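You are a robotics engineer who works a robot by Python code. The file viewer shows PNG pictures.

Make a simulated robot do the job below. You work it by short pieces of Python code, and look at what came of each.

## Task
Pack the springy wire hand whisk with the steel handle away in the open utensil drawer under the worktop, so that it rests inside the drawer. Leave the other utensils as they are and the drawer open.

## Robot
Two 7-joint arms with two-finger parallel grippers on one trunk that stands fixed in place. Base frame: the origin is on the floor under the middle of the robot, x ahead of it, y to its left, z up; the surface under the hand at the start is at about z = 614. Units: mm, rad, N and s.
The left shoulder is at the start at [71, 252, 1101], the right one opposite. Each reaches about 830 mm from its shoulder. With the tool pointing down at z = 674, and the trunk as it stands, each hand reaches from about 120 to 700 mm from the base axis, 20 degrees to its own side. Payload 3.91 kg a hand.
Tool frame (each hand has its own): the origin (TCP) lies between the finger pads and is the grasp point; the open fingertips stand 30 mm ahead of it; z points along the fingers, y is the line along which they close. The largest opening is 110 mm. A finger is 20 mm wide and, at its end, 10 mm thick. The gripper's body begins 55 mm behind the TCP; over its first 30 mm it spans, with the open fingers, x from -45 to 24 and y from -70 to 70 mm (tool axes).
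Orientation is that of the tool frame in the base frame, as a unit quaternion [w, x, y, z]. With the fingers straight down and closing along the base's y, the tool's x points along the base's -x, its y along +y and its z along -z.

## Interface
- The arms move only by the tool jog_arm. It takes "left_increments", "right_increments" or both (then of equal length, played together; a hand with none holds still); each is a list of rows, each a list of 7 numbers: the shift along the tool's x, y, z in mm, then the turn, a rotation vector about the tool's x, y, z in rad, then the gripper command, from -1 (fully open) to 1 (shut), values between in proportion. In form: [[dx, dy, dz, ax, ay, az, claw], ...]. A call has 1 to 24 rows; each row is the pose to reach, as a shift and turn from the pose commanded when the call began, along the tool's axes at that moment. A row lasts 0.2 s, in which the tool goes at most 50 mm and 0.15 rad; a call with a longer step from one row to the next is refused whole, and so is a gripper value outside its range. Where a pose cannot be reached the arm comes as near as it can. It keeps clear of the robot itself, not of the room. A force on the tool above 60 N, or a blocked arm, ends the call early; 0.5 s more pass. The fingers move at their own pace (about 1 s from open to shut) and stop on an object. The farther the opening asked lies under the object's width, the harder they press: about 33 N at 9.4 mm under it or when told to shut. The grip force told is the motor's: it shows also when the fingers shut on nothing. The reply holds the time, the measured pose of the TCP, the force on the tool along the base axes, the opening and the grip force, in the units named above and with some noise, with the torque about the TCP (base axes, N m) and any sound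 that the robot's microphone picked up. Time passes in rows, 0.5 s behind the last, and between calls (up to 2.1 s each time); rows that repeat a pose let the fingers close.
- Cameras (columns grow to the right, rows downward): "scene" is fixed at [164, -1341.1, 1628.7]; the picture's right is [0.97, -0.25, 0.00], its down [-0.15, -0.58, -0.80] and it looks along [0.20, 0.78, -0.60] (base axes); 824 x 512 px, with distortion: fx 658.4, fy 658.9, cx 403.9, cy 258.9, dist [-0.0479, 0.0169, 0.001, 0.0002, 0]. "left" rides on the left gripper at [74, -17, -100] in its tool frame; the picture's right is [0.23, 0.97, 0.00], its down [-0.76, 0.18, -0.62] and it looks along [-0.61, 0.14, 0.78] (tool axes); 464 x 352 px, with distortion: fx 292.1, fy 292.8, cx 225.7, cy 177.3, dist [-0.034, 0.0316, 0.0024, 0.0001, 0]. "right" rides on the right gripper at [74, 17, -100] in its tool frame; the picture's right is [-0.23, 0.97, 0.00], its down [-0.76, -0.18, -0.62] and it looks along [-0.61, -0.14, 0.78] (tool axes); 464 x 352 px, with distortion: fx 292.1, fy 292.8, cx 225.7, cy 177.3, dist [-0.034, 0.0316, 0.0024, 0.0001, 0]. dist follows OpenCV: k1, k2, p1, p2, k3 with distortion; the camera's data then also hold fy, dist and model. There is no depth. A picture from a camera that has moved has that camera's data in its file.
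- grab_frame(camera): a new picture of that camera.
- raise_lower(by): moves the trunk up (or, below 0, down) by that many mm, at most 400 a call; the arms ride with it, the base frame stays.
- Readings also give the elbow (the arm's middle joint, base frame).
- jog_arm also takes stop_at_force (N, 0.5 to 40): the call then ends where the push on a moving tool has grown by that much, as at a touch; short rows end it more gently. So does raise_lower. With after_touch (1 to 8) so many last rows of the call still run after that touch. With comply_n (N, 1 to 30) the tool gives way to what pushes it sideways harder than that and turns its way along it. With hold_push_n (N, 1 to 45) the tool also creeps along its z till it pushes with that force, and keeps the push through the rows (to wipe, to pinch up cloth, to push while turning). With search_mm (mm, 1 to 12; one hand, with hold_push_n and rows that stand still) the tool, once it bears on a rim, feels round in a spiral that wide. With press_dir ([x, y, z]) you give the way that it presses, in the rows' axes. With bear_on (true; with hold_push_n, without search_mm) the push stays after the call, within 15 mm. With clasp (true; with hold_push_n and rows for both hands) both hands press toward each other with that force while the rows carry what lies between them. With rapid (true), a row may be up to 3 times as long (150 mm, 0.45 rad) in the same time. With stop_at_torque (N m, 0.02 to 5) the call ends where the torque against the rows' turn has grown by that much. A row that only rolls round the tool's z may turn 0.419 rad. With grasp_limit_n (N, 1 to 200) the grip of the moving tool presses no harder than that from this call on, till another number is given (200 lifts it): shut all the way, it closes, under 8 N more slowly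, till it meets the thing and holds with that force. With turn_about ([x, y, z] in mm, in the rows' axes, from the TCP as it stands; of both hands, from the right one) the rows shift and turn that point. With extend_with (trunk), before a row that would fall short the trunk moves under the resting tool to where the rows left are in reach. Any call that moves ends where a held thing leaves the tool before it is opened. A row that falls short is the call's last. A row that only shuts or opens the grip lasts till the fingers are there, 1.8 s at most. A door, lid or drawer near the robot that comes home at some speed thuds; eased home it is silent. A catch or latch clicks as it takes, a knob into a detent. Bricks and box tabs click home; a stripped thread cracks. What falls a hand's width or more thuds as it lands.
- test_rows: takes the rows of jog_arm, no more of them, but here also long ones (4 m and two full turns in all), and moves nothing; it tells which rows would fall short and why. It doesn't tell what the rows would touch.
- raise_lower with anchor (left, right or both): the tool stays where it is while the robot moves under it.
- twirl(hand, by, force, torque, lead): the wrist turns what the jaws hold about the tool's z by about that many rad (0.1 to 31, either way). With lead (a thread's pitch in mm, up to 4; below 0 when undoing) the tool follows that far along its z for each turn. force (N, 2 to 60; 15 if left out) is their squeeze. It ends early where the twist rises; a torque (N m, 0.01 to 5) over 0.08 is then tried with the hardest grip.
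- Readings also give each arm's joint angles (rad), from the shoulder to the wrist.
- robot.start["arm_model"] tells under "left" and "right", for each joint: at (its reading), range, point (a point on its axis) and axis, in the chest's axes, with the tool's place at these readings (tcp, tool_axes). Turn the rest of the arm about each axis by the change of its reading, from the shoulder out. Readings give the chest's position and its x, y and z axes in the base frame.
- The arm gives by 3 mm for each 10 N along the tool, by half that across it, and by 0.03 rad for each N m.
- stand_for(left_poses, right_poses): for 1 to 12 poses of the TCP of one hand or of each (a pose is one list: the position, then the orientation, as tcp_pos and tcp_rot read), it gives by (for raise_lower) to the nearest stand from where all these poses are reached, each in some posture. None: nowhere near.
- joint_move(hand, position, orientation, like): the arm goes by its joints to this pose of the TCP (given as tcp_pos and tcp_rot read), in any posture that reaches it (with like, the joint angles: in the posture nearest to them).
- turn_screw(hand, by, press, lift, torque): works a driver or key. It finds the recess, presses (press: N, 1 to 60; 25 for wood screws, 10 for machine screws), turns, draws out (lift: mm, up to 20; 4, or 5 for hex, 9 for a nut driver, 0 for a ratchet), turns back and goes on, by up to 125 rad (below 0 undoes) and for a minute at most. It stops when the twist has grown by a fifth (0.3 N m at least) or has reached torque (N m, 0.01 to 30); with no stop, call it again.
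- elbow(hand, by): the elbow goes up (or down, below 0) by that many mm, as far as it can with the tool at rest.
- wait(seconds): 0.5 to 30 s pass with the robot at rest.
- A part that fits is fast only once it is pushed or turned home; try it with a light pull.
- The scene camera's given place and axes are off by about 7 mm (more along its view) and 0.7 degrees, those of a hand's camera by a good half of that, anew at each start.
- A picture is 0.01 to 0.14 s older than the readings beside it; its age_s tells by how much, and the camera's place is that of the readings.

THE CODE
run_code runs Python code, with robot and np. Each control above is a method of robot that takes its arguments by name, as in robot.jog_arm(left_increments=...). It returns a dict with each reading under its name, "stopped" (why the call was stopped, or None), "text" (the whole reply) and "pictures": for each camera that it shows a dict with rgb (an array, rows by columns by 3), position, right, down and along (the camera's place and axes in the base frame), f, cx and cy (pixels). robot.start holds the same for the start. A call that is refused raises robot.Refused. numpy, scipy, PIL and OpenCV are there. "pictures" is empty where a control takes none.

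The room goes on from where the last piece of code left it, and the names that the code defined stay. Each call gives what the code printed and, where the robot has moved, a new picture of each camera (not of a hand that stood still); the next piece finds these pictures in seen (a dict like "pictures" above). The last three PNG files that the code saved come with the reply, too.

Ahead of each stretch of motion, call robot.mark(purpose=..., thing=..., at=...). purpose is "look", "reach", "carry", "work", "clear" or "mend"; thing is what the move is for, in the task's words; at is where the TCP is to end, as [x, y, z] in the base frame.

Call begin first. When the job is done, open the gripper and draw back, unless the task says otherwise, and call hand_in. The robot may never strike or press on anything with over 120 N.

Request:
begin()

```text
The code runs in /workdir/runs/start0.
t: 0.0
left_tcp_pos: [426.5, -68.9, 1135.3]
left_tcp_rot: [0.0, 0.001, 1.0, 0.001]
left_wrist_force: [-0.5, 0.4, -0.2]
left_moment: [0.0, 0.02, 0.02]
left_gripper_width: 110.2
left_gripper_force: 0.0
left_joint angles: [2.628, 0.014, -1.538, 1.393, -1.044, 1.696, -1.719]
left_elbow: [356.9, 226.3, 1271.6]
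right_tcp_pos: [311.5, -414.9, 1168.1]
right_tcp_rot: [0.0, 0.0, 1.0, -0.001]
right_wrist_force: [0.8, 0.5, -0.7]
right_moment: [0.03, -0.01, 0.02]
right_gripper_width: 110.4
right_gripper_force: 0.1
right_joint angles: [0.723, 1.923, 0.438, 2.033, -0.929, 1.943, -2.51]
right_elbow: [75.1, -559.1, 1230.1]
trunk travel left (down, up): [-365.0, 149.0]
chest position: [52.8, 0.4, 1110.8]
chest axes: [[0.8685, -0.0002, -0.4957], [0.0002, 1.0, 0.0], [0.4957, -0.0001, 0.8685]]
at 0 s; pictures: scene, right, left
```

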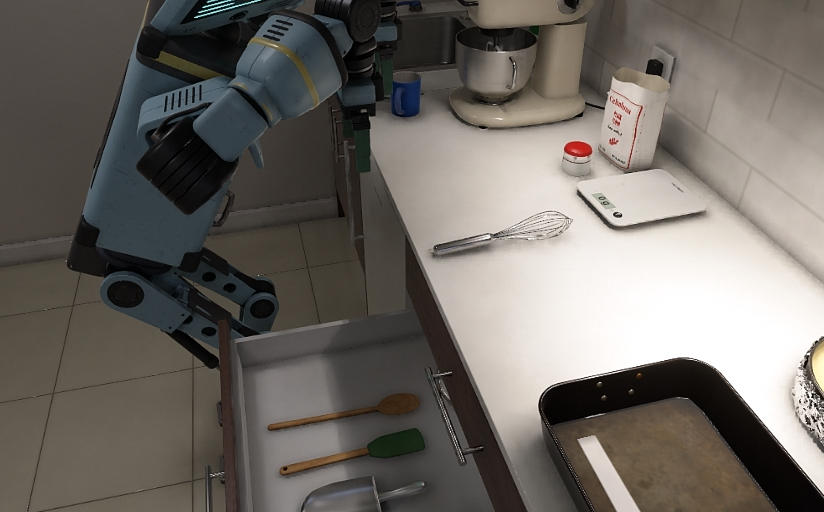

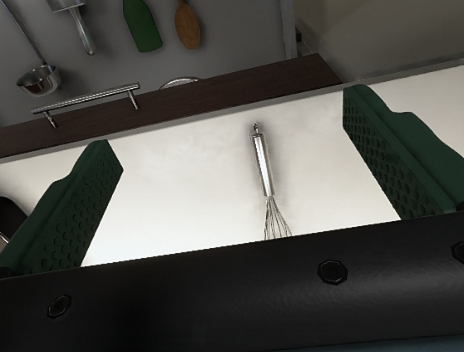

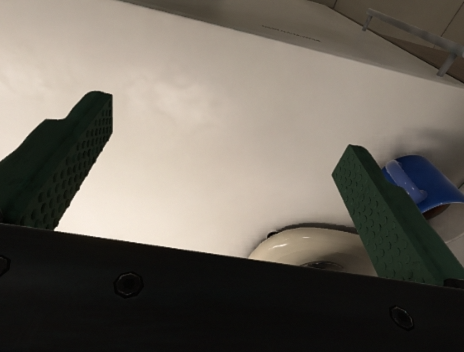

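```python
import cv2, json
from PIL import Image
S=robot.start
print(S.keys())
for k,p in S['pictures'].items():
    print(k,{a:(b if a!='rgb' else b.shape) for a,b in p.items()})
print(S['arm_model'])
def up(p,name,s=2,box=None):
    im=p['rgb'] if isinstance(p,dict) else p
    if box: im=im[box[1]:box[3],box[0]:box[2]]
    Image.fromarray(cv2.resize(im,None,fx=s,fy=s,interpolation=cv2.INTER_CUBIC)).save(name)
up(S['pictures']['scene'],'s.png',2)
up(S['pictures']['right'],'r.png',3)
up(S['pictures']['scene'],'sw.png',6,(410,190,600,280))
```

```text
dict_keys(['stopped', 'text', 't', 'left_tcp_pos', 'left_tcp_rot', 'left_wrist_force', 'left_moment', 'left_gripper_width', 'left_gripper_force', 'left_joint angles', 'left_elbow', 'right_tcp_pos', 'right_tcp_rot', 'right_wrist_force', 'right_moment', 'right_gripper_width', 'right_gripper_force', 'right_joint angles', 'right_elbow', 'trunk travel left (down, up)', 'chest position', 'chest axes', 'pictures', 'arm_model'])
scene {'position': array([  164. , -1341.1,  1628.7]), 'right': array([ 0.9692, -0.2462,  0.    ]), 'down': array([-0.1476, -0.581 , -0.8004]), 'along': array([ 0.1971,  0.7758, -0.5994]), 'f': 658.4, 'cx': 403.9, 'cy': 258.9, 'fy': 658.9, 'dist': array([-0.0479,  0.0169,  0.001 ,  0.0002,  0.    ]), 'model': 'radial', 'age_s': 0.104, 'rgb': (512, 824, 3)}
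right {'position': array([ 238.2, -396.7, 1267.2]), 'right': array([2.273e-01, 9.738e-01, 4.000e-04]), 'down': array([ 0.7603, -0.1778,  0.6247]), 'along': array([ 0.6085, -0.1417, -0.7809]), 'f': 292.1, 'cx': 225.7, 'cy': 177.3, 'fy': 292.8, 'dist': array([-0.034 ,  0.0316,  0.0024,  0.0001,  0.    ]), 'model': 'radial', 'age_s': 0.111, 'rgb': (352, 464, 3)}
left {'position': array([ 352.1,  -86.7, 1235.3]), 'right': array([-2.273e-01,  9.738e-01,  8.000e-04]), 'down': array([0.7619, 0.1773, 0.623 ]), 'along': array([ 0.6065,  0.1422, -0.7823]), 'f': 292.1, 'cx': 225.7, 'cy': 177.3, 'fy': 292.8, 'dist': array([-0.034 ,  0.0316,  0.0024,  0.0001,  0.    ]), 'model': 'radial', 'age_s': 0.123, 'rgb': (352, 464, 3)}
{'left': {'at': [2.62847, 0.01449, -1.53798, 1.39347, -1.04406, 1.69611, -1.71863], 'range': [[-1.15192, 2.96706], [-0.40143, 2.56563], [-2.56563, 2.56563], [0.03491, 2.51327], [-2.86234, 2.86234], [-2.00713, 2.00713], [-3.00197, 3.00197]], 'point': [[20.0, 182.0, 0.0], [20.0, 252.0, 0.0], [69.0, 253.4, 87.0], [182.7, 226.8, 290.8], [203.7, 136.1, 334.2], [217.4, -68.9, 372.2], [244.7, -68.9, 324.4]], 'axis': [[0.0, -1.0, 0.0], [-0.8712, 0.0, 0.4909], [-0.4909, -0.0144, -0.8711], [0.871, -0.0328, -0.4902], [-0.0653, 0.9812, -0.1818], [0.8588, 0.1481, 0.4904], [-0.4959, 0.0004, 0.8684]], 'slides': [False, False, False, False, False, False, False], 'tcp': [311.6, -69.0, 207.2], 'tool_axes': [[-0.8684, -0.0008, -0.4959], [-0.0005, 1.0, -0.0008], [0.4959, -0.0004, -0.8684]]}, 'right': {'at': [0.72309, 1.92283, 0.4386, 2.03348, -0.92852, 1.9422, -2.51031], 'range': [[-1.15192, 2.96706], [-0.40143, 2.56563], [-2.56563, 2.56563], [0.03491, 2.51327], [-2.86234, 2.86234], [-2.00713, 2.00713], [-3.00197, 3.00197]], 'point': [[20.0, -182.0, 0.0], [20.0, -252.0, 0.0], [-2.8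, -345.7, 25.8], [-43.5, -560.0, 113.0], [2.5, -529.2, 199.6], [101.3, -414.3, 343.3], [128.6, -414.3, 295.6]], 'axis': [[0.0, -1.0, 0.0], [-0.7498, 0.0, -0.6617], [-0.2281, -0.9387, 0.2585], [-0.8807, 0.3121, 0.3562], [0.4732, 0.55, 0.6882], [-0.5124, 0.8073, -0.2928], [0.496, -0.0001, -0.8683]], 'slides': [False, False, False, False, False, False, False], 'tcp': [195.6, -414.3, 178.4], 'tool_axes': [[-0.8683, 0.0, -0.496], [0.0001, 1.0, -0.0001], [0.496, -0.0001, -0.8683]]}}
at 0 s; pictures: s.png, r.png, sw.png
```

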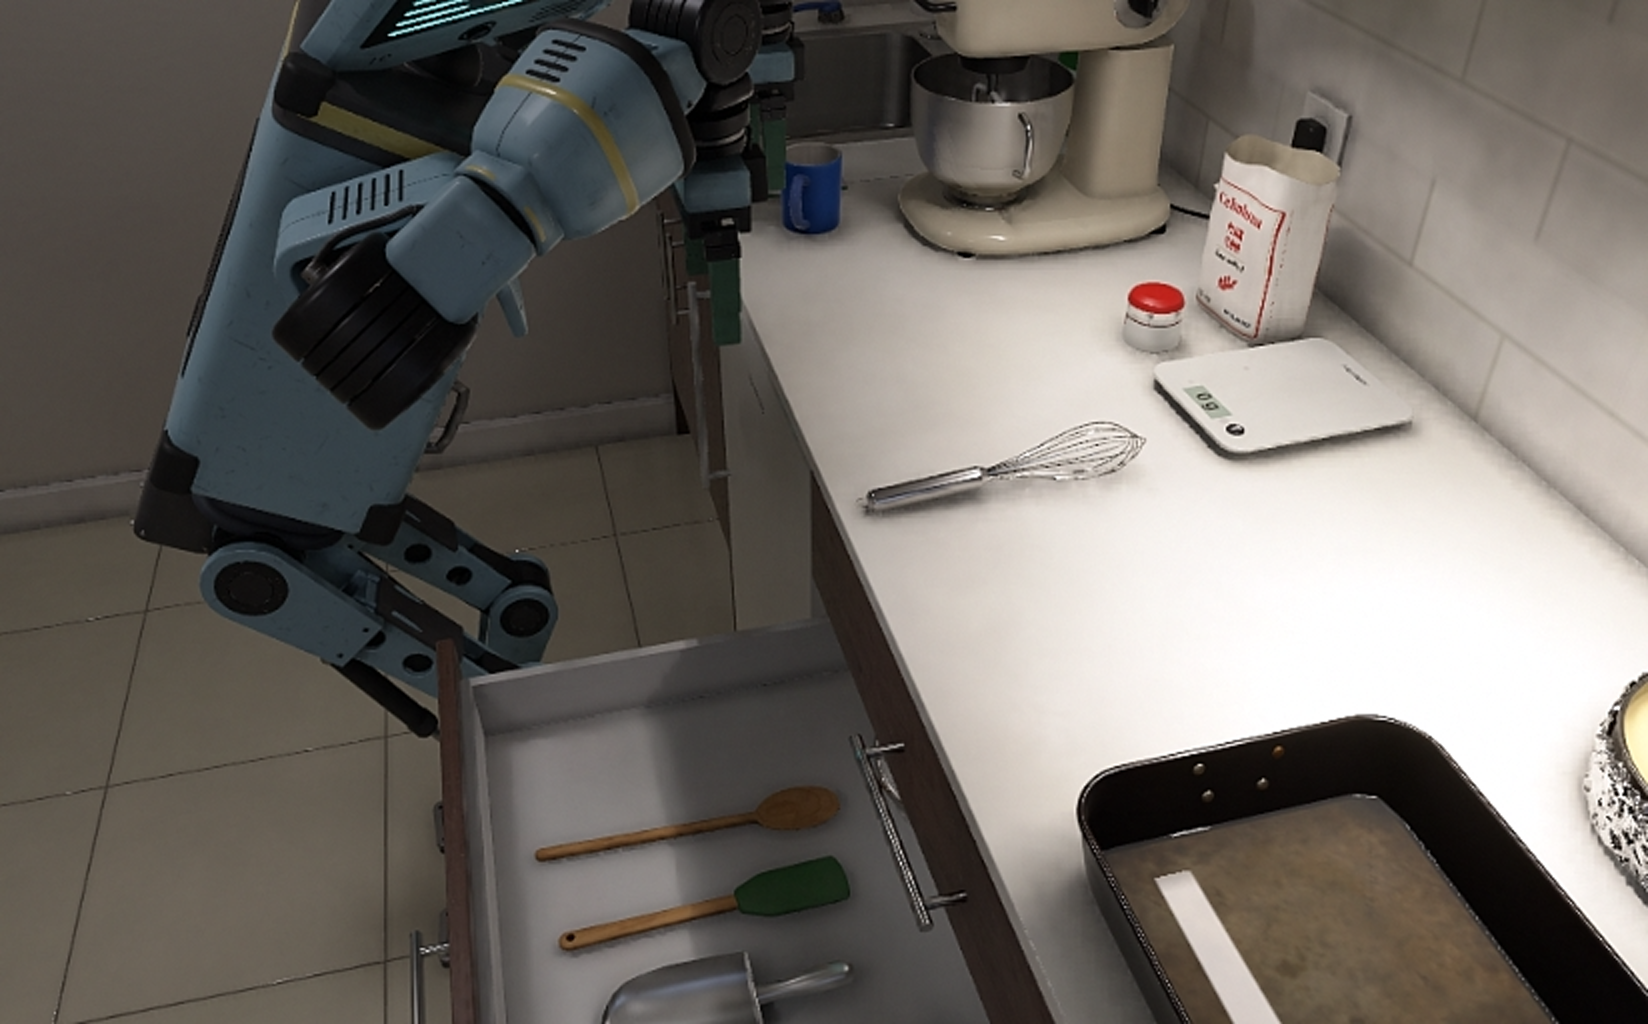

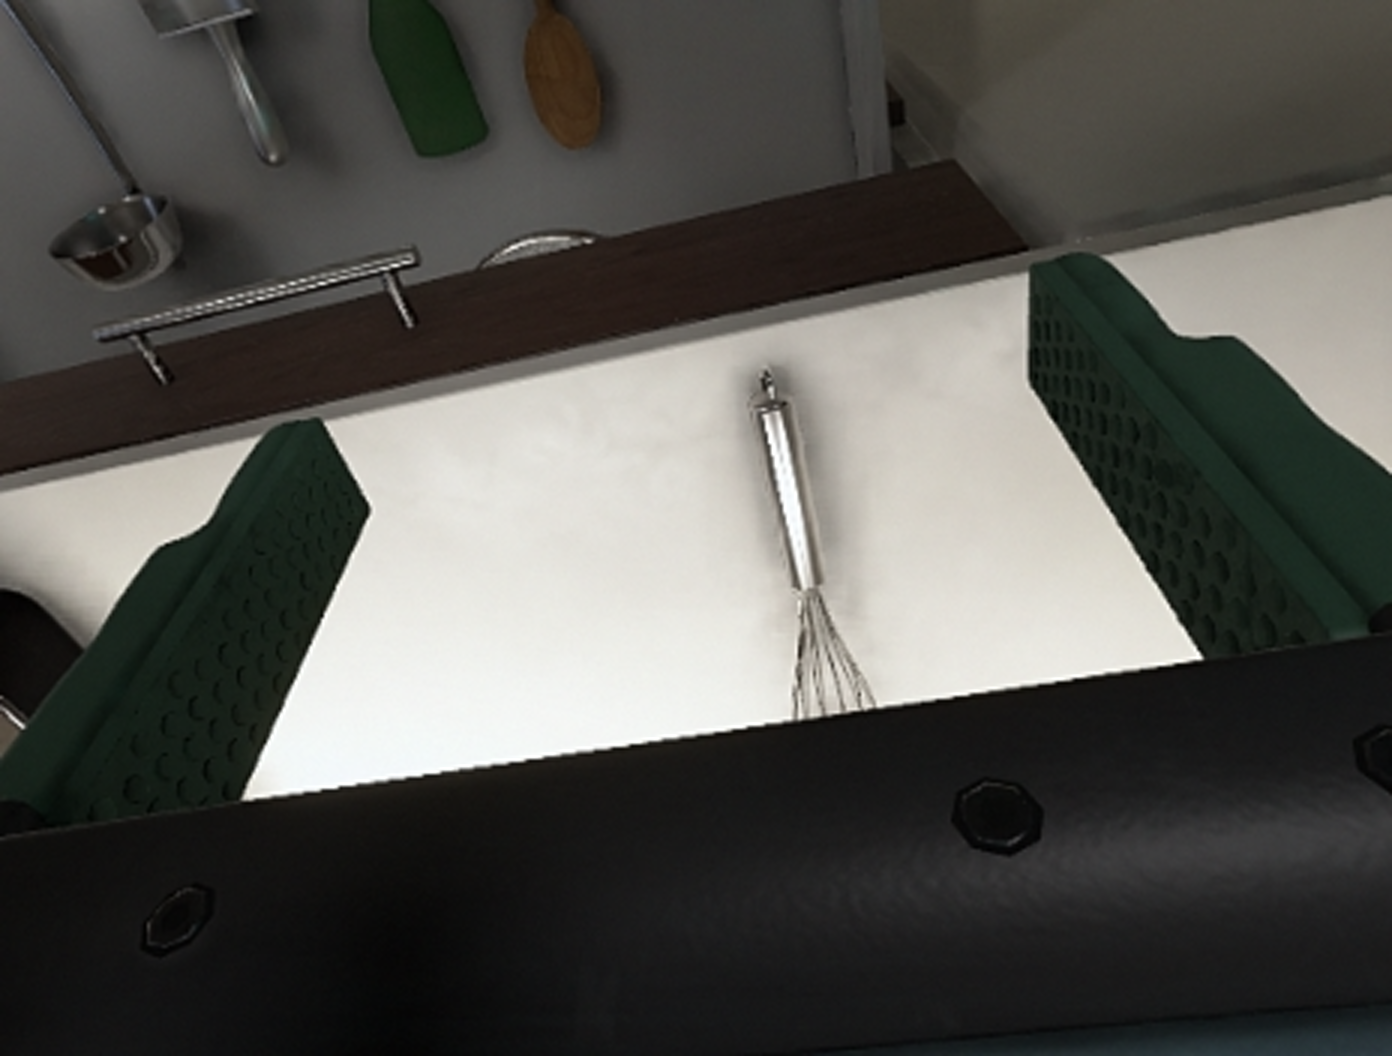

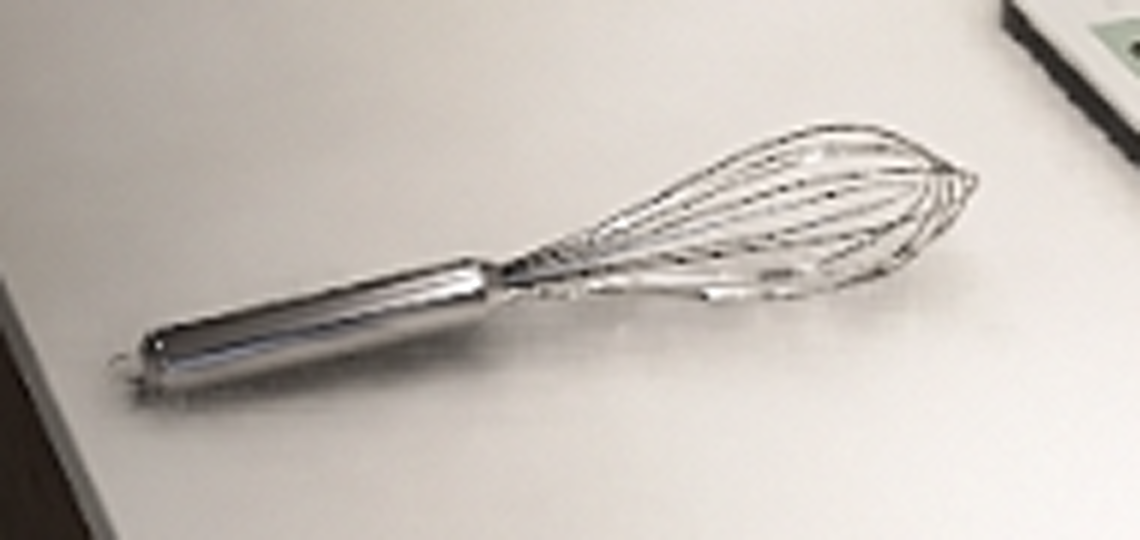

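```python
from scipy.spatial.transform import Rotation as Rot
def ray(p,u,v):
    K=np.array([[p['f'],0,p['cx']],[0,p['fy'],p['cy']],[0,0,1]])
    x,y=cv2.undistortPoints(np.array([[[u,v]]],float),K,np.array(p['dist']))[0,0]
    d=x*np.array(p['right'])+y*np.array(p['down'])+np.array(p['along'])
    return np.array(p['position'],float),d/np.linalg.norm(d)
def onz(p,u,v,z):
    o,d=ray(p,u,v); return o+d*(z-o[2])/d[2]
def onx(p,u,v,x):
    o,d=ray(p,u,v); return o+d*(x-o[0])/d[0]
def tri(*obs):
    A=np.zeros((3,3));b=np.zeros(3);rs=[]
    for p,u,v in obs:
        o,d=ray(p,u,v);M=np.eye(3)-np.outer(d,d);A+=M;b+=M@o;rs.append((o,M))
    X=np.linalg.solve(A,b)
    return X.round(1),[round(float(np.linalg.norm(M@(X-o))),1) for o,M in rs]
def proj(p,X):
    X=np.atleast_2d(np.array(X,float))-p['position']
    c=np.stack([X@p['right'],X@p['down'],X@p['along']],1)
    K=np.array([[p['f'],0,p['cx']],[0,p['fy'],p['cy']],[0,0,1]])
    return cv2.projectPoints(c,np.zeros(3),np.zeros(3),K,np.array(p['dist']))[0][:,0]
sc=S['pictures']['scene'];r0=S['pictures']['right'];l0=S['pictures']['left']
f2=lambda u,v:((u+.5)/2-.5,(v+.5)/2-.5)
f3=lambda u,v:((u+.5)/3-.5,(v+.5)/3-.5)
f6=lambda u,v:(410+(u+.5)/6-.5,190+(v+.5)/6-.5)
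print('handle butt',tri((sc,*f6(146,362)),(r0,*f3(771,404))))
print('handle front',tri((sc,*f6(490,280)),(r0,*f3(808,587))))
print('ring end',tri((sc,*f6(110,372)),(r0,*f3(766,370))))
print('spoon tip',tri((sc,*f2(840,803)),(r0,*f3(578,149))))
print('spat corner L',tri((sc,*f2(836,857)),(r0,*f3(488,135))))
print('spat corner R',tri((sc,*f2(849,898)),(r0,*f3(420,155))))
print('scoop end',tri((sc,*f2(851,972)),(r0,*f3(274,164))))
print('upper handle L end',tri((sc,*f2(856,738)),(r0,*f3(417,255))))
print('upper handle R end',tri((sc,*f2(925,926)),(r0,*f3(95,334))))
print('upper post L base',tri((sc,*f2(902,746)),(r0,*f3(410,325))))
print('upper post R base',tri((sc,*f2(964,896)),(r0,*f3(167,382))))
print('upper front bottom-left',tri((sc,*f2(813,575)),(r0,*f3(953,160))))
print('upper front top-left',tri((sc,*f2(811,480)),(r0,*f3(1028,247))))
up(sc,'s2.png',4,(190,260,520,512))
im=r0['rgb'].astype(float)/255
up((255*im**0.55).astype(np.uint8),'r2.png',5,(100,0,400,140))
im=sc['rgb'].astype(float)/255
up((255*im**0.55).astype(np.uint8),'s3.png',6,(340,200,520,420))
```

```text
handle butt (array([ 456.4, -401.2,  910. ]), [4.4, 4.4])
handle front (array([ 568.8, -399.6,  918.8]), [5.4, 5.4])
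ring end (array([ 443. , -400.4,  906.5]), [6.9, 6.9])
spoon tip (array([ 399.2, -504.2,  622.7]), [10.0, 10.0])
spat corner L (array([ 377.7, -563.9,  618.4]), [11.1, 11.1])
spat corner R (array([ 377.4, -614.6,  621.6]), [10.0, 10.0])
scoop end (array([ 353.8, -706.3,  646.1]), [9.2, 9.2])
upper handle L end (array([ 391.4, -579.9,  793.2]), [8.9, 8.9])
upper handle R end (array([ 388.5, -781.2,  798.5]), [7.7, 7.7])
upper post L base (array([ 428. , -600.2,  794.7]), [7.6, 7.6])
upper post R base (array([ 427.3, -760.9,  795.3]), [7.2, 7.2])
upper front bottom-left (array([ 433. , -268.8,  719.1]), [9.2, 9.2])
upper front top-left (array([ 437. , -262.6,  842.1]), [4.4, 4.4])
at 0 s; pictures: s2.png, r2.png, s3.png
```

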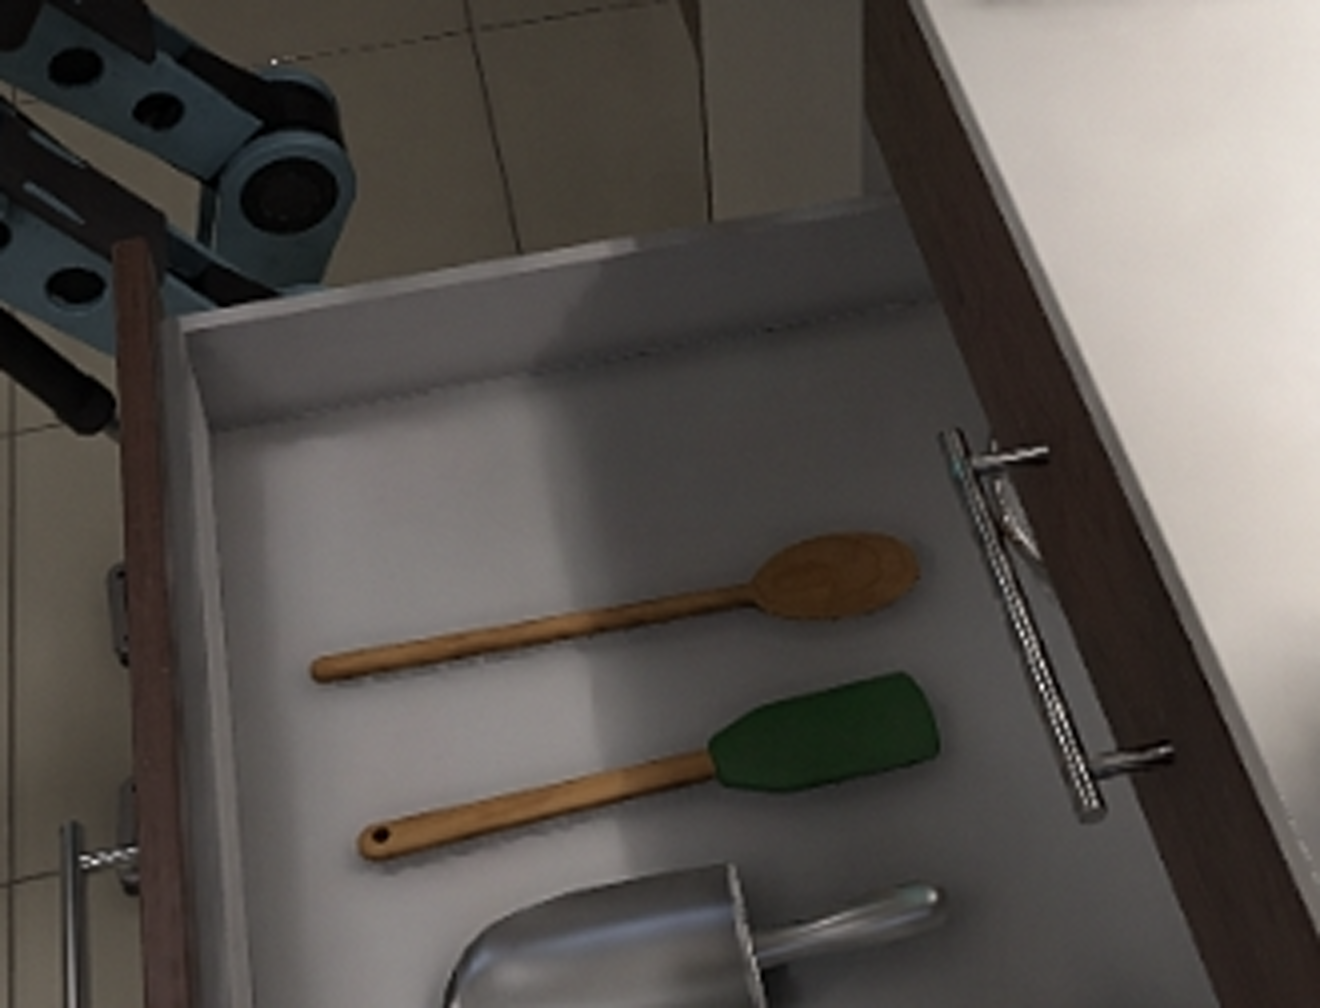

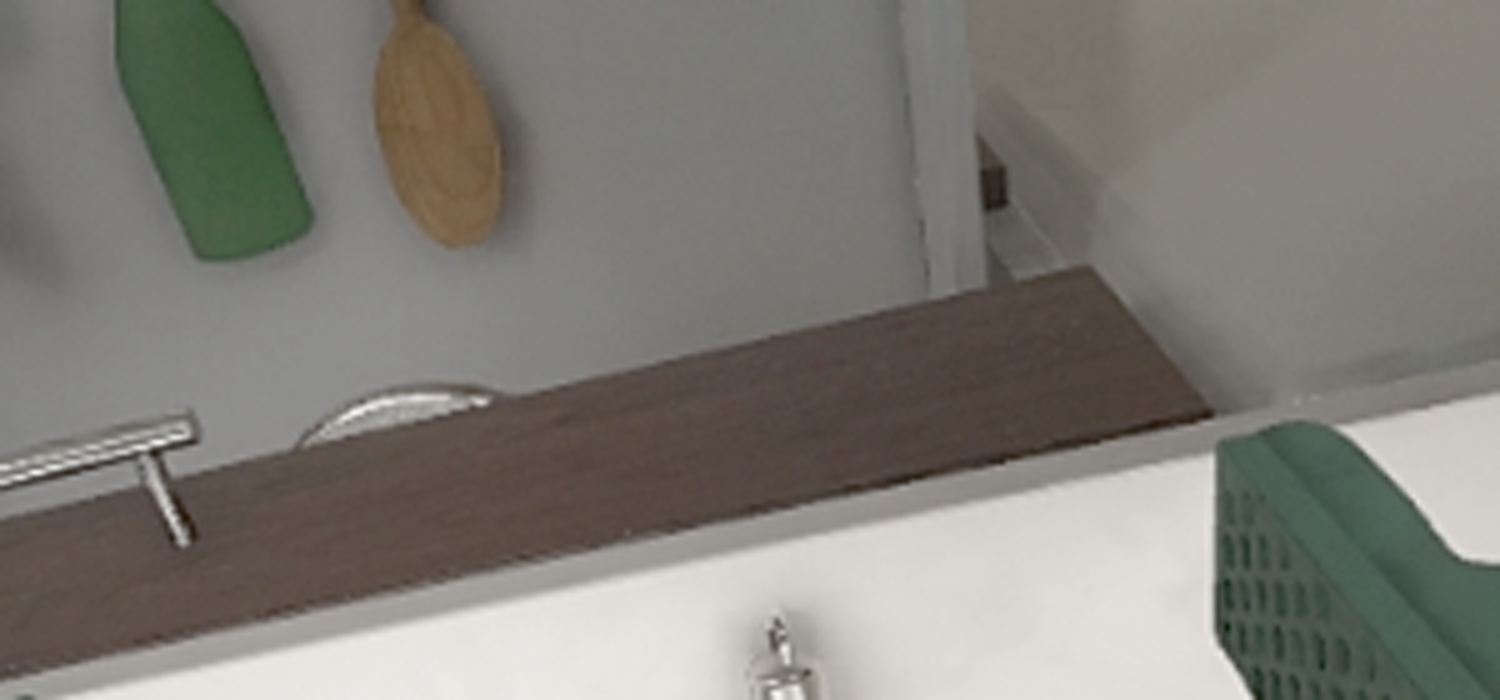

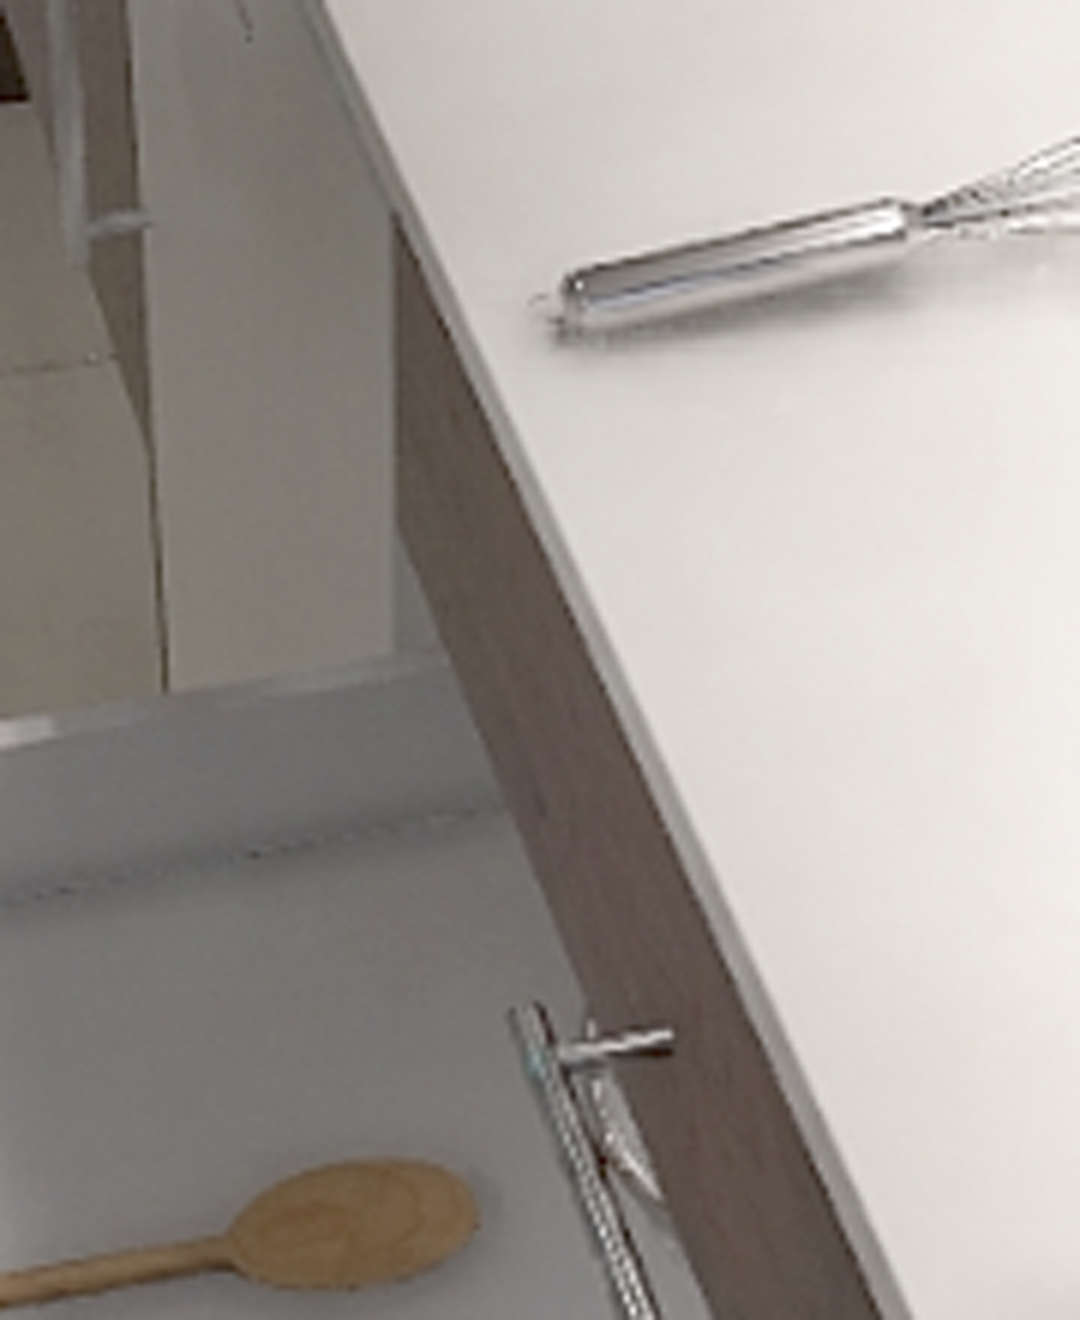

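```python
np.set_printoptions(precision=1,suppress=True)
f4=lambda u,v:(190+(u+.5)/4-.5,260+(v+.5)/4-.5)
f5=lambda u,v:(100+(u+.5)/5-.5,(v+.5)/5-.5)
print('scene floor corner',onz(sc,*f4(215,432),614), 'floor far',onz(sc,*f4(930,298),614))
print('scene spoon butt',onz(sc,*f4(312,671),620),'tip',onz(sc,*f4(920,568),620),'bowl left',onz(sc,*f4(850,533),622))
for z in (680,690,700):
  print(z,'rim',onz(sc,*f4(186,330),z),onz(sc,*f4(890,208),z), 'front top',onz(sc,*f4(147,238),z+20),onz(sc,*f4(186,1000),z+20), 'r rim',onz(r0,*f5(985,285),z),onz(r0,*f5(968,5),z))
print('right floor edge',onz(r0,*f5(930,295),614),onz(r0,*f5(900,5),614),'spoon tip',onz(r0,*f5(462,247),620),'bowl left',onz(r0,*f5(500,150),622))
for z in (900,):
  print('worktop edge r',onz(r0,*f3(0,492),z),onz(r0,*f3(1028,268),z),onz(r0,*f3(1390,197),z))
  print('worktop edge s',onz(sc,*f2(745,315),z),onz(sc,*f2(1060,1020),z))
  print('worktop edge l',onz(l0,120,0,z),onz(l0,463,87,z))
print('whisk tip',onz(sc,*f6(977,180),935),'bulb',onz(sc,*f6(835,125),950),onz(sc,*f6(835,292),912))
print('r: handle',onz(r0,*f3(771,404),911),onz(r0,*f3(808,587),921), 'width',onz(r0,*f3(752,410),911),onz(r0,*f3(791,402),911))
print('s: handle',onz(sc,*f6(146,362),911),onz(sc,*f6(490,280),921))
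q=[0,0,1,0]
for poses in ([[530,-400,925]+q],[[200,-390,645]+q],[[530,-400,925]+q,[530,-400,1000]+q,[200,-390,1000]+q,[200,-390,645]+q]):
    print(robot.stand_for(right_poses=poses))
```

```text
scene floor corner [  74.5 -315.4  614. ] floor far [ 468.2 -309.   614. ]
scene spoon butt [ 110.9 -491.7  620. ] tip [ 409.6 -501.   620. ] bowl left [ 381.1 -472.   622. ]
680 rim [  69.9 -305.3  680. ] [ 446.3 -302.6  680. ] front top [  55.3 -251.7  700. ] [  52.6 -709.8  700. ] r rim [ 434.4 -300.5  680. ] [ 337.5 -298.4  680. ]
690 rim [  70.9 -316.2  690. ] [ 443.3 -313.6  690. ] front top [  56.5 -263.4  710. ] [  53.8 -716.6  710. ] r rim [ 431.  -302.1  690. ] [ 335.8 -300.1  690. ]
700 rim [  71.9 -327.1  700. ] [ 440.3 -324.5  700. ] front top [  57.6 -275.2  720. ] [  55.  -723.4  720. ] r rim [ 427.7 -303.7  700. ] [ 334.1 -301.7  700. ]
right floor edge [ 455.3 -313.3  614. ] [ 342.7 -313.1  614. ] spoon tip [ 388.7 -504.7  620. ] bowl left [ 355.8 -478.2  622. ]
worktop edge r [ 416.5 -801.1  900. ] [ 415.3 -281.6  900. ] [ 417.7 -136.4  900. ]
worktop edge s [429.4   3.  900. ] [ 427.  -934.5  900. ]
worktop edge l [ 415.9 -179.8  900. ] [414.5 217.1 900. ]
whisk tip [ 736.2 -400.9  935. ] bulb [ 693.8 -380.9  950. ] [ 682.5 -417.7  912. ]
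r: handle [ 450.8 -401.7  911. ] [ 559.5 -400.5  921. ] width [ 451.9 -410.9  911. ] [ 451.8 -392.4  911. ]
s: handle [ 460.7 -399.   911. ] [ 573.5 -396.7  921. ]
{'stopped': None, 'text': 'by: 0.0', 'by': 0.0, 'pictures': {}}
{'stopped': None, 'text': 'by: 0.0', 'by': 0.0, 'pictures': {}}
{'stopped': None, 'text': 'by: None', 'by': None, 'pictures': {}}
at 0 s; pictures: scene
```

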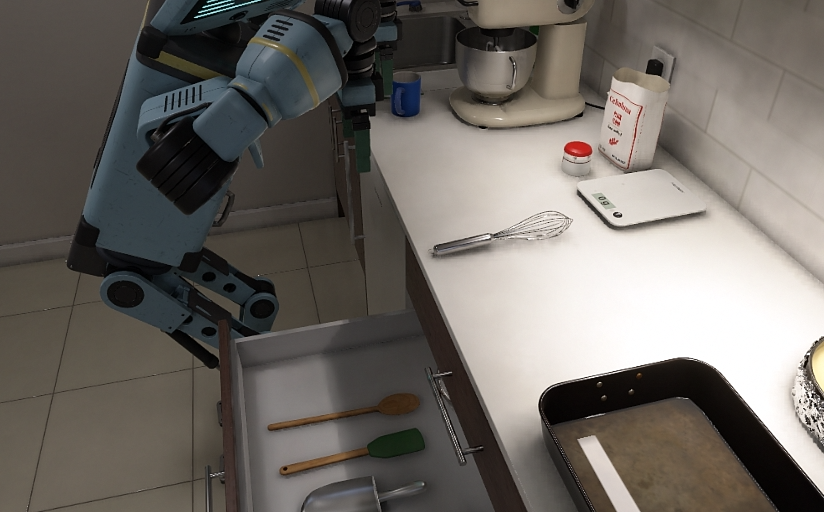

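```python
def Rq(q): return Rot.from_quat([q[1],q[2],q[3],q[0]])
Rdown=Rq([0,0,1,0])
cmd={'p':np.array(S['right_tcp_pos'],float),'R':Rq(S['right_tcp_rot'])}
def rows_for(poses):
    out=[]
    for p,R,g in poses:
        d=cmd['R'].inv().apply(np.array(p,float)-cmd['p'])
        a=(cmd['R'].inv()*R).as_rotvec()
        out.append([*map(float,d),*map(float,a),float(g)])
    return out
def ori(yaw=0,pitch=0,roll=0):
    return Rot.from_euler('ZYX',[yaw,pitch,roll],degrees=True)*Rdown
head=[([420,-408,1100],ori(),-.3),([525,-400,1000],ori(),-.3),([525,-400,934],ori(),-.3),([515,-400,985],ori(),1)]
for ymid in (-400,-460,-490,-520):
    path=head+[([400,(-400*2+ymid)/3,990],ori(),1),([290,(-400+2*ymid)/3,990],ori(),1),([195,ymid,975],ori(),1),([185,ymid,920],ori(),1),([185,ymid,860],ori(),1),([185,(ymid*2-395)/3,800],ori(),1),([185,(ymid-2*395)/3,750],ori(),1),([190,-395,700],ori(),1),([195,-395,648],ori(),1)]
    print(ymid,robot.test_rows(right_increments=rows_for(path))['text'])
```

```text
-400 right hand would fall short: row 7, 8, 9, 10, 11, 12, 13 (row 7: joint 4, 6 at its end (1 is at the shoulder); short by 72.0 mm and 0.0 rad; another posture of the arm reaches the last pose; with extend_with the robot looks for a place from which the rows are in reach)
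-460 right hand would fall short: row 7, 8, 9, 10, 11, 12, 13 (row 7: joint 4, 6 at its end (1 is at the shoulder); short by 13.0 mm and 0.0 rad; another posture of the arm reaches the last pose; with extend_with the robot looks for a place from which the rows are in reach)
-490 every row is in reach
-520 right hand would fall short: row 8, 9 (row 8: joint 7 at its end (1 is at the shoulder); short by 10.0 mm and 0.0 rad; another posture of the arm reaches the last pose; with extend_with the robot looks for a place from which the rows are in reach)
at 0 s; pictures: scene
```

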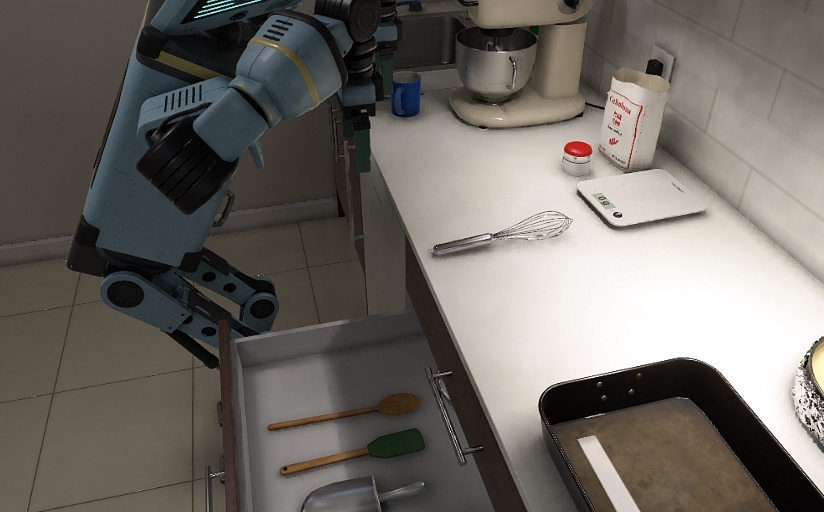

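```python
AM=S['arm_model']['right']
chest_p=np.array(S['chest position']);chest_R=np.array(S['chest axes']).T
lo,hi=np.array(AM['range']).T
def fk(qj,full=False):
    R=np.eye(3);t=np.zeros(3);pts=[];axs=[]
    for i in range(7):
        a=np.array(AM['axis'][i]);a=a/np.linalg.norm(a);p=np.array(AM['point'][i])
        pts.append(chest_R@(R@p+t)+chest_p);axs.append(chest_R@R@a)
        Ri=Rot.from_rotvec(a*(qj[i]-AM['at'][i])).as_matrix()
        t=R@(p-Ri@p)+t;R=R@Ri
    P=chest_R@(R@np.array(AM['tcp'])+t)+chest_p
    RR=chest_R@R@np.array(AM['tool_axes']).T
    return (P,RR,np.array(pts),np.array(axs)) if full else (P,RR)
print(fk(S['right_joint angles'],True)[0::2])
def ik(q,p,R,it=30):
    q=np.array(q,float)
    for _ in range(it):
        P,RR,pts,axs=fk(q,True)
        e=np.r_[(np.array(p)-P)/300,(R*Rot.from_matrix(RR).inv()).as_rotvec()]
        if np.linalg.norm(e)<1e-4:break
        J=np.r_[np.cross(axs,P-pts).T/300,axs.T]
        q=np.clip(q+J.T@np.linalg.solve(J@J.T+1e-4*np.eye(6),e),lo,hi)
    return q,np.linalg.norm(e)
from scipy.spatial.transform import Slerp
def sim(path,q0,p0,R0,show=True):
    q=np.array(q0);m=9
    for p,R,g in path:
        sl=Slerp([0,1],Rot.concatenate([R0,R]))
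        for s in np.linspace(0,1,7)[1:]:
            q,e=ik(q,p0+(np.array(p)-p0)*s,sl(s));m=min(m,np.min(np.minimum(q-lo,hi-q)))
        p0=np.array(p,float);R0=R
        if show: print(p0,[round(x,2) for x in q],round(e,3),'elbow',fk(q,True)[2][3])
    return m
for name,mid in {
 'y-490':[([400,-430,990],ori(),1),([290,-460,990],ori(),1),([195,-490,975],ori(),1),([185,-490,920],ori(),1),([185,-490,860],ori(),1),([185,-460,800],ori(),1),([185,-427,750],ori(),1)],
 'yaw-45':[([400,-420,990],ori(-15),1),([310,-440,990],ori(-30),1),([240,-455,975],ori(-45),1),([230,-455,920],ori(-45),1),([230,-450,860],ori(-45),1),([210,-430,800],ori(-30),1),([190,-410,750],ori(-10),1)],
 'yaw+45':[([400,-420,990],ori(15),1),([310,-440,990],ori(30),1),([240,-455,975],ori(45),1),([230,-455,920],ori(45),1),([230,-450,860],ori(45),1),([210,-430,800],ori(30),1),([190,-410,750],ori(10),1)],
 'roll':[([400,-405,990],ori(0,0,10),1),([290,-415,990],ori(0,0,22),1),([195,-425,975],ori(0,0,30),1),([185,-425,920],ori(0,0,30),1),([185,-420,860],ori(0,0,30),1),([185,-410,800],ori(0,0,25),1),([185,-400,750],ori(0,0,18),1)],
 }.items():
    path=head+mid+[([190,-395,700],ori(),1),([195,-395,648],ori(),1)]
    print(name,sim(path,S['right_joint angles'],cmd['p'],cmd['R']))
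    print(robot.test_rows(right_increments=rows_for(path))['text'])
```

```text
loat64(-1.98)] 0.0 elbow [  95.4 -582.5 1062. ]
y-490 0.0
every row is in reach
[ 420. -408. 1100.] [np.float64(0.28), np.float64(2.1), np.float64(0.47), np.float64(1.88), np.float64(-1.02), np.float64(1.59), np.float64(-2.64)] 0.0 elbow [ 138.1 -532.  1269.5]
[ 525. -400. 1000.] [np.float64(-0.18), np.float64(2.29), np.float64(0.54), np.float64(1.61), np.float64(-1.03), np.float64(1.29), np.float64(-2.75)] 0.0 elbow [ 238.9 -491.5 1261. ]
[ 525. -400.  934.] [np.float64(-0.3), np.float64(2.28), np.float64(0.51), np.float64(1.65), np.float64(-1.09), np.float64(1.14), np.float64(-2.71)] 0.0 elbow [ 254.3 -493.9 1238.8]
[ 515. -400.  985.] [np.float64(-0.18), np.float64(2.27), np.float64(0.52), np.float64(1.67), np.float64(-1.06), np.float64(1.25), np.float64(-2.72)] 0.0 elbow [ 233.8 -497.7 1256.8]
[ 400. -420.  990.] [np.float64(0.3), np.float64(1.96), np.float64(0.23), np.float64(2.07), np.float64(-1.23), np.float64(1.39), np.float64(-2.32)] 0.0 elbow [ 126.9 -556.7 1224.8]
[ 310. -440.  990.] [np.float64(1.1), np.float64(1.97), np.float64(-0.5), np.float64(2.31), np.float64(-1.25), np.float64(1.44), np.float64(-2.11)] 0.0 elbow [  29.2 -564.3 1211.4]
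[ 240. -455.  975.] [np.float64(1.28), np.float64(2.25), np.float64(-0.83), np.float64(2.46), np.float64(-1.22), np.float64(1.24), np.float64(-2.02)] 0.0 elbow [ -47.3 -524.5 1253.9]
[ 230. -455.  920.] [np.float64(1.23), np.float64(2.21), np.float64(-1.01), np.float64(2.5), np.float64(-1.41), np.float64(1.09), np.float64(-1.96)] 0.0 elbow [ -35.5 -533.1 1246.7]
[ 230. -450.  860.] [np.float64(1.15), np.float64(2.09), np.float64(-1.14), np.float64(2.5), np.float64(-1.66), np.float64(0.98), np.float64(-1.82)] 0.0 elbow [  -3.7 -553.8 1222.8]
[ 210. -430.  800.] [np.float64(1.06), np.float64(1.97), np.float64(-1.3), np.float64(2.51), np.float64(-1.99), np.float64(0.89), np.float64(-1.86)] 0.022 elbow [  24.1 -569.5 1193.2]
[ 190. -410.  750.] [np.float64(0.96), np.float64(1.83), np.float64(-1.4), np.float64(2.51), np.float64(-2.29), np.float64(0.86), np.float64(-1.98)] 0.002 elbow [  49.5 -580.6 1155.4]
[ 190. -395.  700.] [np.float64(0.91), np.float64(1.66), np.float64(-1.46), np.float64(2.42), np.float64(-2.46), np.float64(0.88), np.float64(-2.04)] 0.0 elbow [  73.1 -585.7 1102.6]
[ 195. -395.  648.] [np.float64(0.88), np.float64(1.52), np.float64(-1.49), np.float64(2.27), np.float64(-2.53), np.float64(0.85), np.float64(-2.01)] 0.0 elbow [  88.7 -582.6 1058.8]
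yaw-45 0.0
right hand would fall short: row 10, 11 (row 10: joint 4 at its end (1 is at the shoulder); short by 44.0 mm and 0.192 rad; another posture of the arm reaches the last pose; with extend_with the robot looks for a place from which the rows are in reach)
[ 420. -408. 1100.] [np.float64(0.28), np.float64(2.1), np.float64(0.47), np.float64(1.88), np.float64(-1.02), np.float64(1.59), np.float64(-2.64)] 0.0 elbow [ 138.1 -532.  1269.5]
[ 525. -400. 1000.] [np.float64(-0.18), np.float64(2.29), np.float64(0.54), np.float64(1.61), np.float64(-1.03), np.float64(1.29), np.float64(-2.75)] 0.0 elbow [ 238.9 -491.5 1261. ]
[ 525. -400.  934.] [np.float64(-0.3), np.float64(2.28), np.float64(0.51), np.float64(1.65), np.float64(-1.09), np.float64(1.14), np.float64(-2.71)] 0.0 elbow [ 254.3 -493.9 1238.8]
[ 515. -400.  985.] [np.float64(-0.18), np.float64(2.27), np.float64(0.52), np.float64(1.67), np.float64(-1.06), np.float64(1.25), np.float64(-2.72)] 0.0 elbow [ 233.8 -497.7 1256.8]
[ 400. -420.  990.] [np.float64(0.26), np.float64(1.9), np.float64(0.32), np.float64(2.07), np.float64(-1.27), np.float64(1.46), np.float64(-2.83)] 0.0 elbow [ 127.9 -563.4 1206.3]
[ 310. -440.  990.] [np.float64(0.16), np.float64(1.35), np.float64(0.78), np.float64(2.31), np.float64(-1.45), np.float64(2.01), np.float64(-3.0)] 0.026 elbow [  71.5 -580.8 1043.8]
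[ 240. -455.  975.] [np.float64(-0.28), np.float64(1.14), np.float64(1.27), np.float64(2.45), np.float64(-1.42), np.float64(2.01), np.float64(-3.0)] 0.4 elbow [  -5.2 -565.6 1015. ]
[ 230. -455.  920.] [np.float64(-0.59), np.float64(1.05), np.float64(1.3), np.float64(2.5), np.float64(-1.59), np.float64(1.83), np.float64(-3.0)] 0.483 elbow [ -51.3 -555.1 1031.7]
[ 230. -450.  860.] [np.float64(-1.15), np.float64(1.11), np.float64(1.45), np.float64(2.5), np.float64(-1.72), np.float64(1.38), np.float64(-3.0)] 0.452 elbow [ -51.  -562.9 1109.4]
[ 210. -430.  800.] [np.float64(-1.15), np.float64(1.14), np.float64(1.15), np.float64(2.51), np.float64(-1.98), np.float64(1.24), np.float64(-3.0)] 0.092 elbow [ -43.8 -565.8 1100.1]
[ 190. -410.  750.] [np.float64(-1.14), np.float64(1.21), np.float64(0.88), np.float64(2.51), np.float64(-2.23), np.float64(1.12), np.float64(-2.59)] 0.002 elbow [ -26.  -571.5 1090.2]
[ 190. -395.  700.] [np.float64(-1.1), np.float64(1.41), np.float64(0.63), np.float64(2.42), np.float64(-2.41), np.float64(0.99), np.float64(-2.18)] 0.0 elbow [  33.7 -583.  1078.4]
[ 195. -395.  648.] [np.float64(-1.15), np.float64(1.67), np.float64(0.5), np.float64(2.27), np.float64(-2.57), np.float64(0.8), np.float64(-1.9)] 0.0 elbow [ 113.6 -581.5 1070.1]
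yaw+45 0.0
right hand would fall short: row 7, 8, 9, 10, 11, 12 (row 7: joint 6, 7 at its end (1 is at the shoulder); short by 74.0 mm and 0.279 rad; another posture of the arm reaches the last pose; with extend_with the robot looks for a place from which the rows are in reach)
[ 420. -408. 1100.] [np.float64(0.28), np.float64(2.1), np.float64(0.47), np.float64(1.88), np.float64(-1.02), np.float64(1.59), np.float64(-2.64)] 0.0 elbow [ 138.1 -532.  1269.5]
[ 525. -400. 1000.] [np.float64(-0.18), np.float64(2.29), np.float64(0.54), np.float64(1.61), np.float64(-1.03), np.float64(1.29), np.float64(-2.75)] 0.0 elbow [ 238.9 -491.5 1261. ]
[ 525. -400.  934.] [np.float64(-0.3), np.float64(2.28), np.float64(0.51), np.float64(1.65), np.float64(-1.09), np.float64(1.14), np.float64(-2.71)] 0.0 elbow [ 254.3 -493.9 1238.8]
[ 515. -400.  985.] [np.float64(-0.18), np.float64(2.27), np.float64(0.52), np.float64(1.67), np.float64(-1.06), np.float64(1.25), np.float64(-2.72)] 0.0 elbow [ 233.8 -497.7 1256.8]
[ 400. -405.  990.] [np.float64(0.26), np.float64(1.83), np.float64(0.33), np.float64(2.04), np.float64(-1.16), np.float64(1.43), np.float64(-2.62)] 0.0 elbow [ 121.4 -570.7 1185.9]
[ 290. -415.  990.] [np.float64(0.21), np.float64(1.15), np.float64(0.85), np.float64(2.26), np.float64(-1.21), np.float64(2.01), np.float64(-2.5)] 0.0 elbow [  53.2 -564.3  984.1]
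[ 195. -425.  975.] [np.float64(-0.3), np.float64(0.89), np.float64(1.36), np.float64(2.37), np.float64(-1.05), np.float64(2.01), np.float64(-2.7)] 0.0 elbow [ -62.1 -528.7  968.9]
[ 185. -425.  920.] [np.float64(-0.32), np.float64(0.75), np.float64(1.22), np.float64(2.39), np.float64(-1.23), np.float64(1.98), np.float64(-2.85)] 0.0 elbow [ -89.3 -500.1  944.4]
[ 185. -420.  860.] [np.float64(-0.33), np.float64(0.66), np.float64(1.05), np.float64(2.37), np.float64(-1.43), np.float64(1.9), np.float64(-2.99)] 0.0 elbow [-105.5 -476.8  927.3]
[ 185. -410.  800.] [np.float64(-0.46), np.float64(0.67), np.float64(0.87), np.float64(2.38), np.float64(-1.66), np.float64(1.67), np.float64(-3.0)] 0.046 elbow [-122.3 -477.1  946.7]
[ 185. -400.  750.] [np.float64(-0.57), np.float64(0.77), np.float64(0.68), np.float64(2.39), np.float64(-1.89), np.float64(1.42), np.float64(-2.97)] 0.0 elbow [-118.  -497.3  974.9]
[ 190. -395.  700.] [np.float64(-0.45), np.float64(0.84), np.float64(0.32), np.float64(2.42), np.float64(-2.41), np.float64(1.43), np.float64(-2.7)] 0.0 elbow [ -90.4 -506.1  955.5]
[ 195. -395.  648.] [np.float64(-0.34), np.float64(0.82), np.float64(0.15), np.float64(2.27), np.float64(-2.5), np.float64(1.34), np.float64(-2.73)] 0.0 elbow [ -80.6 -497.4  932. ]
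roll 0.0
right hand would fall short: row 10, 11 (row 10: joint 6, 7 at its end (1 is at the shoulder); short by 37.0 mm and 0.052 rad; another posture of the arm reaches the last pose; with extend_with the robot looks for a place from which the rows are in reach)
at 0 s; pictures: scene
```

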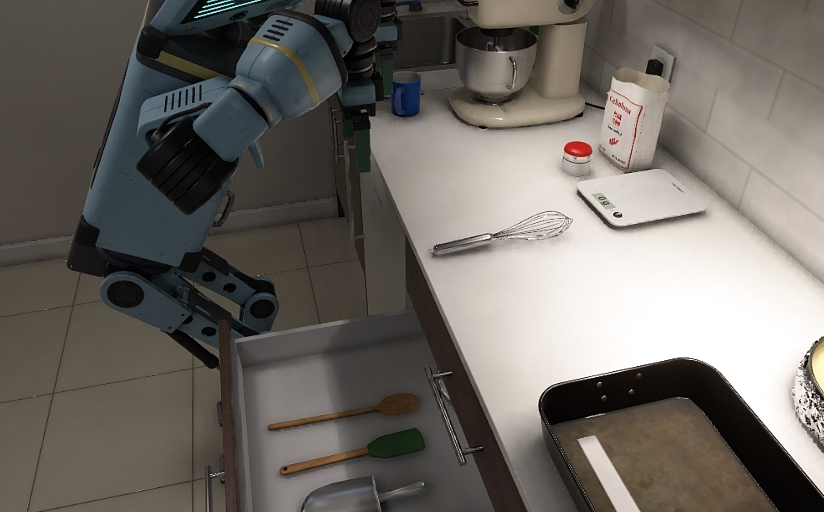

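```python
from scipy.interpolate import PchipInterpolator
def smooth(way,n,g0=None,g1=None,ramp=0.25):
    # way: rows of x,y,z,yaw,pitch,roll ; trapezoid speed along the path
    W=np.array(way,float)
    s=np.r_[0,np.cumsum(np.linalg.norm(np.diff(W[:,:3],axis=0),axis=1)+1e-6)]
    f=PchipInterpolator(s,W)
    tt=np.linspace(0,1,1001);v=np.minimum(1,np.minimum(tt,1-tt)/ramp);c=np.cumsum(v);c/=c[-1]
    out=[]
    for i in range(1,n+1):
        u=np.interp(i/n,tt,c);w=f(u*s[-1])
        out.append((w[:3],ori(*w[3:6]),g0+(g1-g0)*u))
    return out
def go(poses,**kw):
    r=robot.jog_arm(right_increments=rows_for(poses),**kw)
    if r['stopped']:
        cmd['p']=np.array(r['right_tcp_pos'],float);cmd['R']=Rq(r['right_tcp_rot'])
    else:
        cmd['p']=np.array(poses[-1][0],float);cmd['R']=poses[-1][1]
    print(r['stopped']);print(r['text'])
    return r
P=smooth([[*cmd['p'],0,0,0],[450,-405,1085,0,0,0],[530,-401,995,0,0,0]],9,-1,-0.1)
robot.mark(purpose='reach',thing='wire hand whisk',at=[530,-401,935])
r=go(P)
```

```text
None
t: 2.2
left_tcp_pos: [426.6, -68.9, 1135.3]
left_tcp_rot: [0.0, 0.001, 1.0, 0.001]
left_wrist_force: [0.3, -1.1, -0.2]
left_moment: [0.03, 0.01, 0.05]
left_gripper_width: 110.2
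left_gripper_force: 0.1
left_joint angles: [2.628, 0.014, -1.538, 1.393, -1.044, 1.696, -1.719]
left_elbow: [354.6, 227.8, 1274.2]
right_tcp_pos: [530.7, -399.7, 995.5]
right_tcp_rot: [0.001, 0.001, 1.0, 0.002]
right_wrist_force: [0.7, 0.0, -0.3]
right_moment: [-0.02, 0.03, 0.0]
right_gripper_width: 61.9
right_gripper_force: 0.1
right_joint angles: [-0.204, 2.3, 0.546, 1.595, -1.026, 1.278, -2.752]
right_elbow: [243.8, -489.6, 1258.1]
right joints allow a turn about the tool's z of: [5.934, -0.349]
trunk travel left (down, up): [-365.0, 149.0]
chest position: [52.9, 0.4, 1110.8]
chest axes: [[0.8684, 0.0, -0.4958], [0.0, 1.0, 0.0], [0.4958, 0.0, 0.8684]]
at 2 s; pictures: scene, right
```

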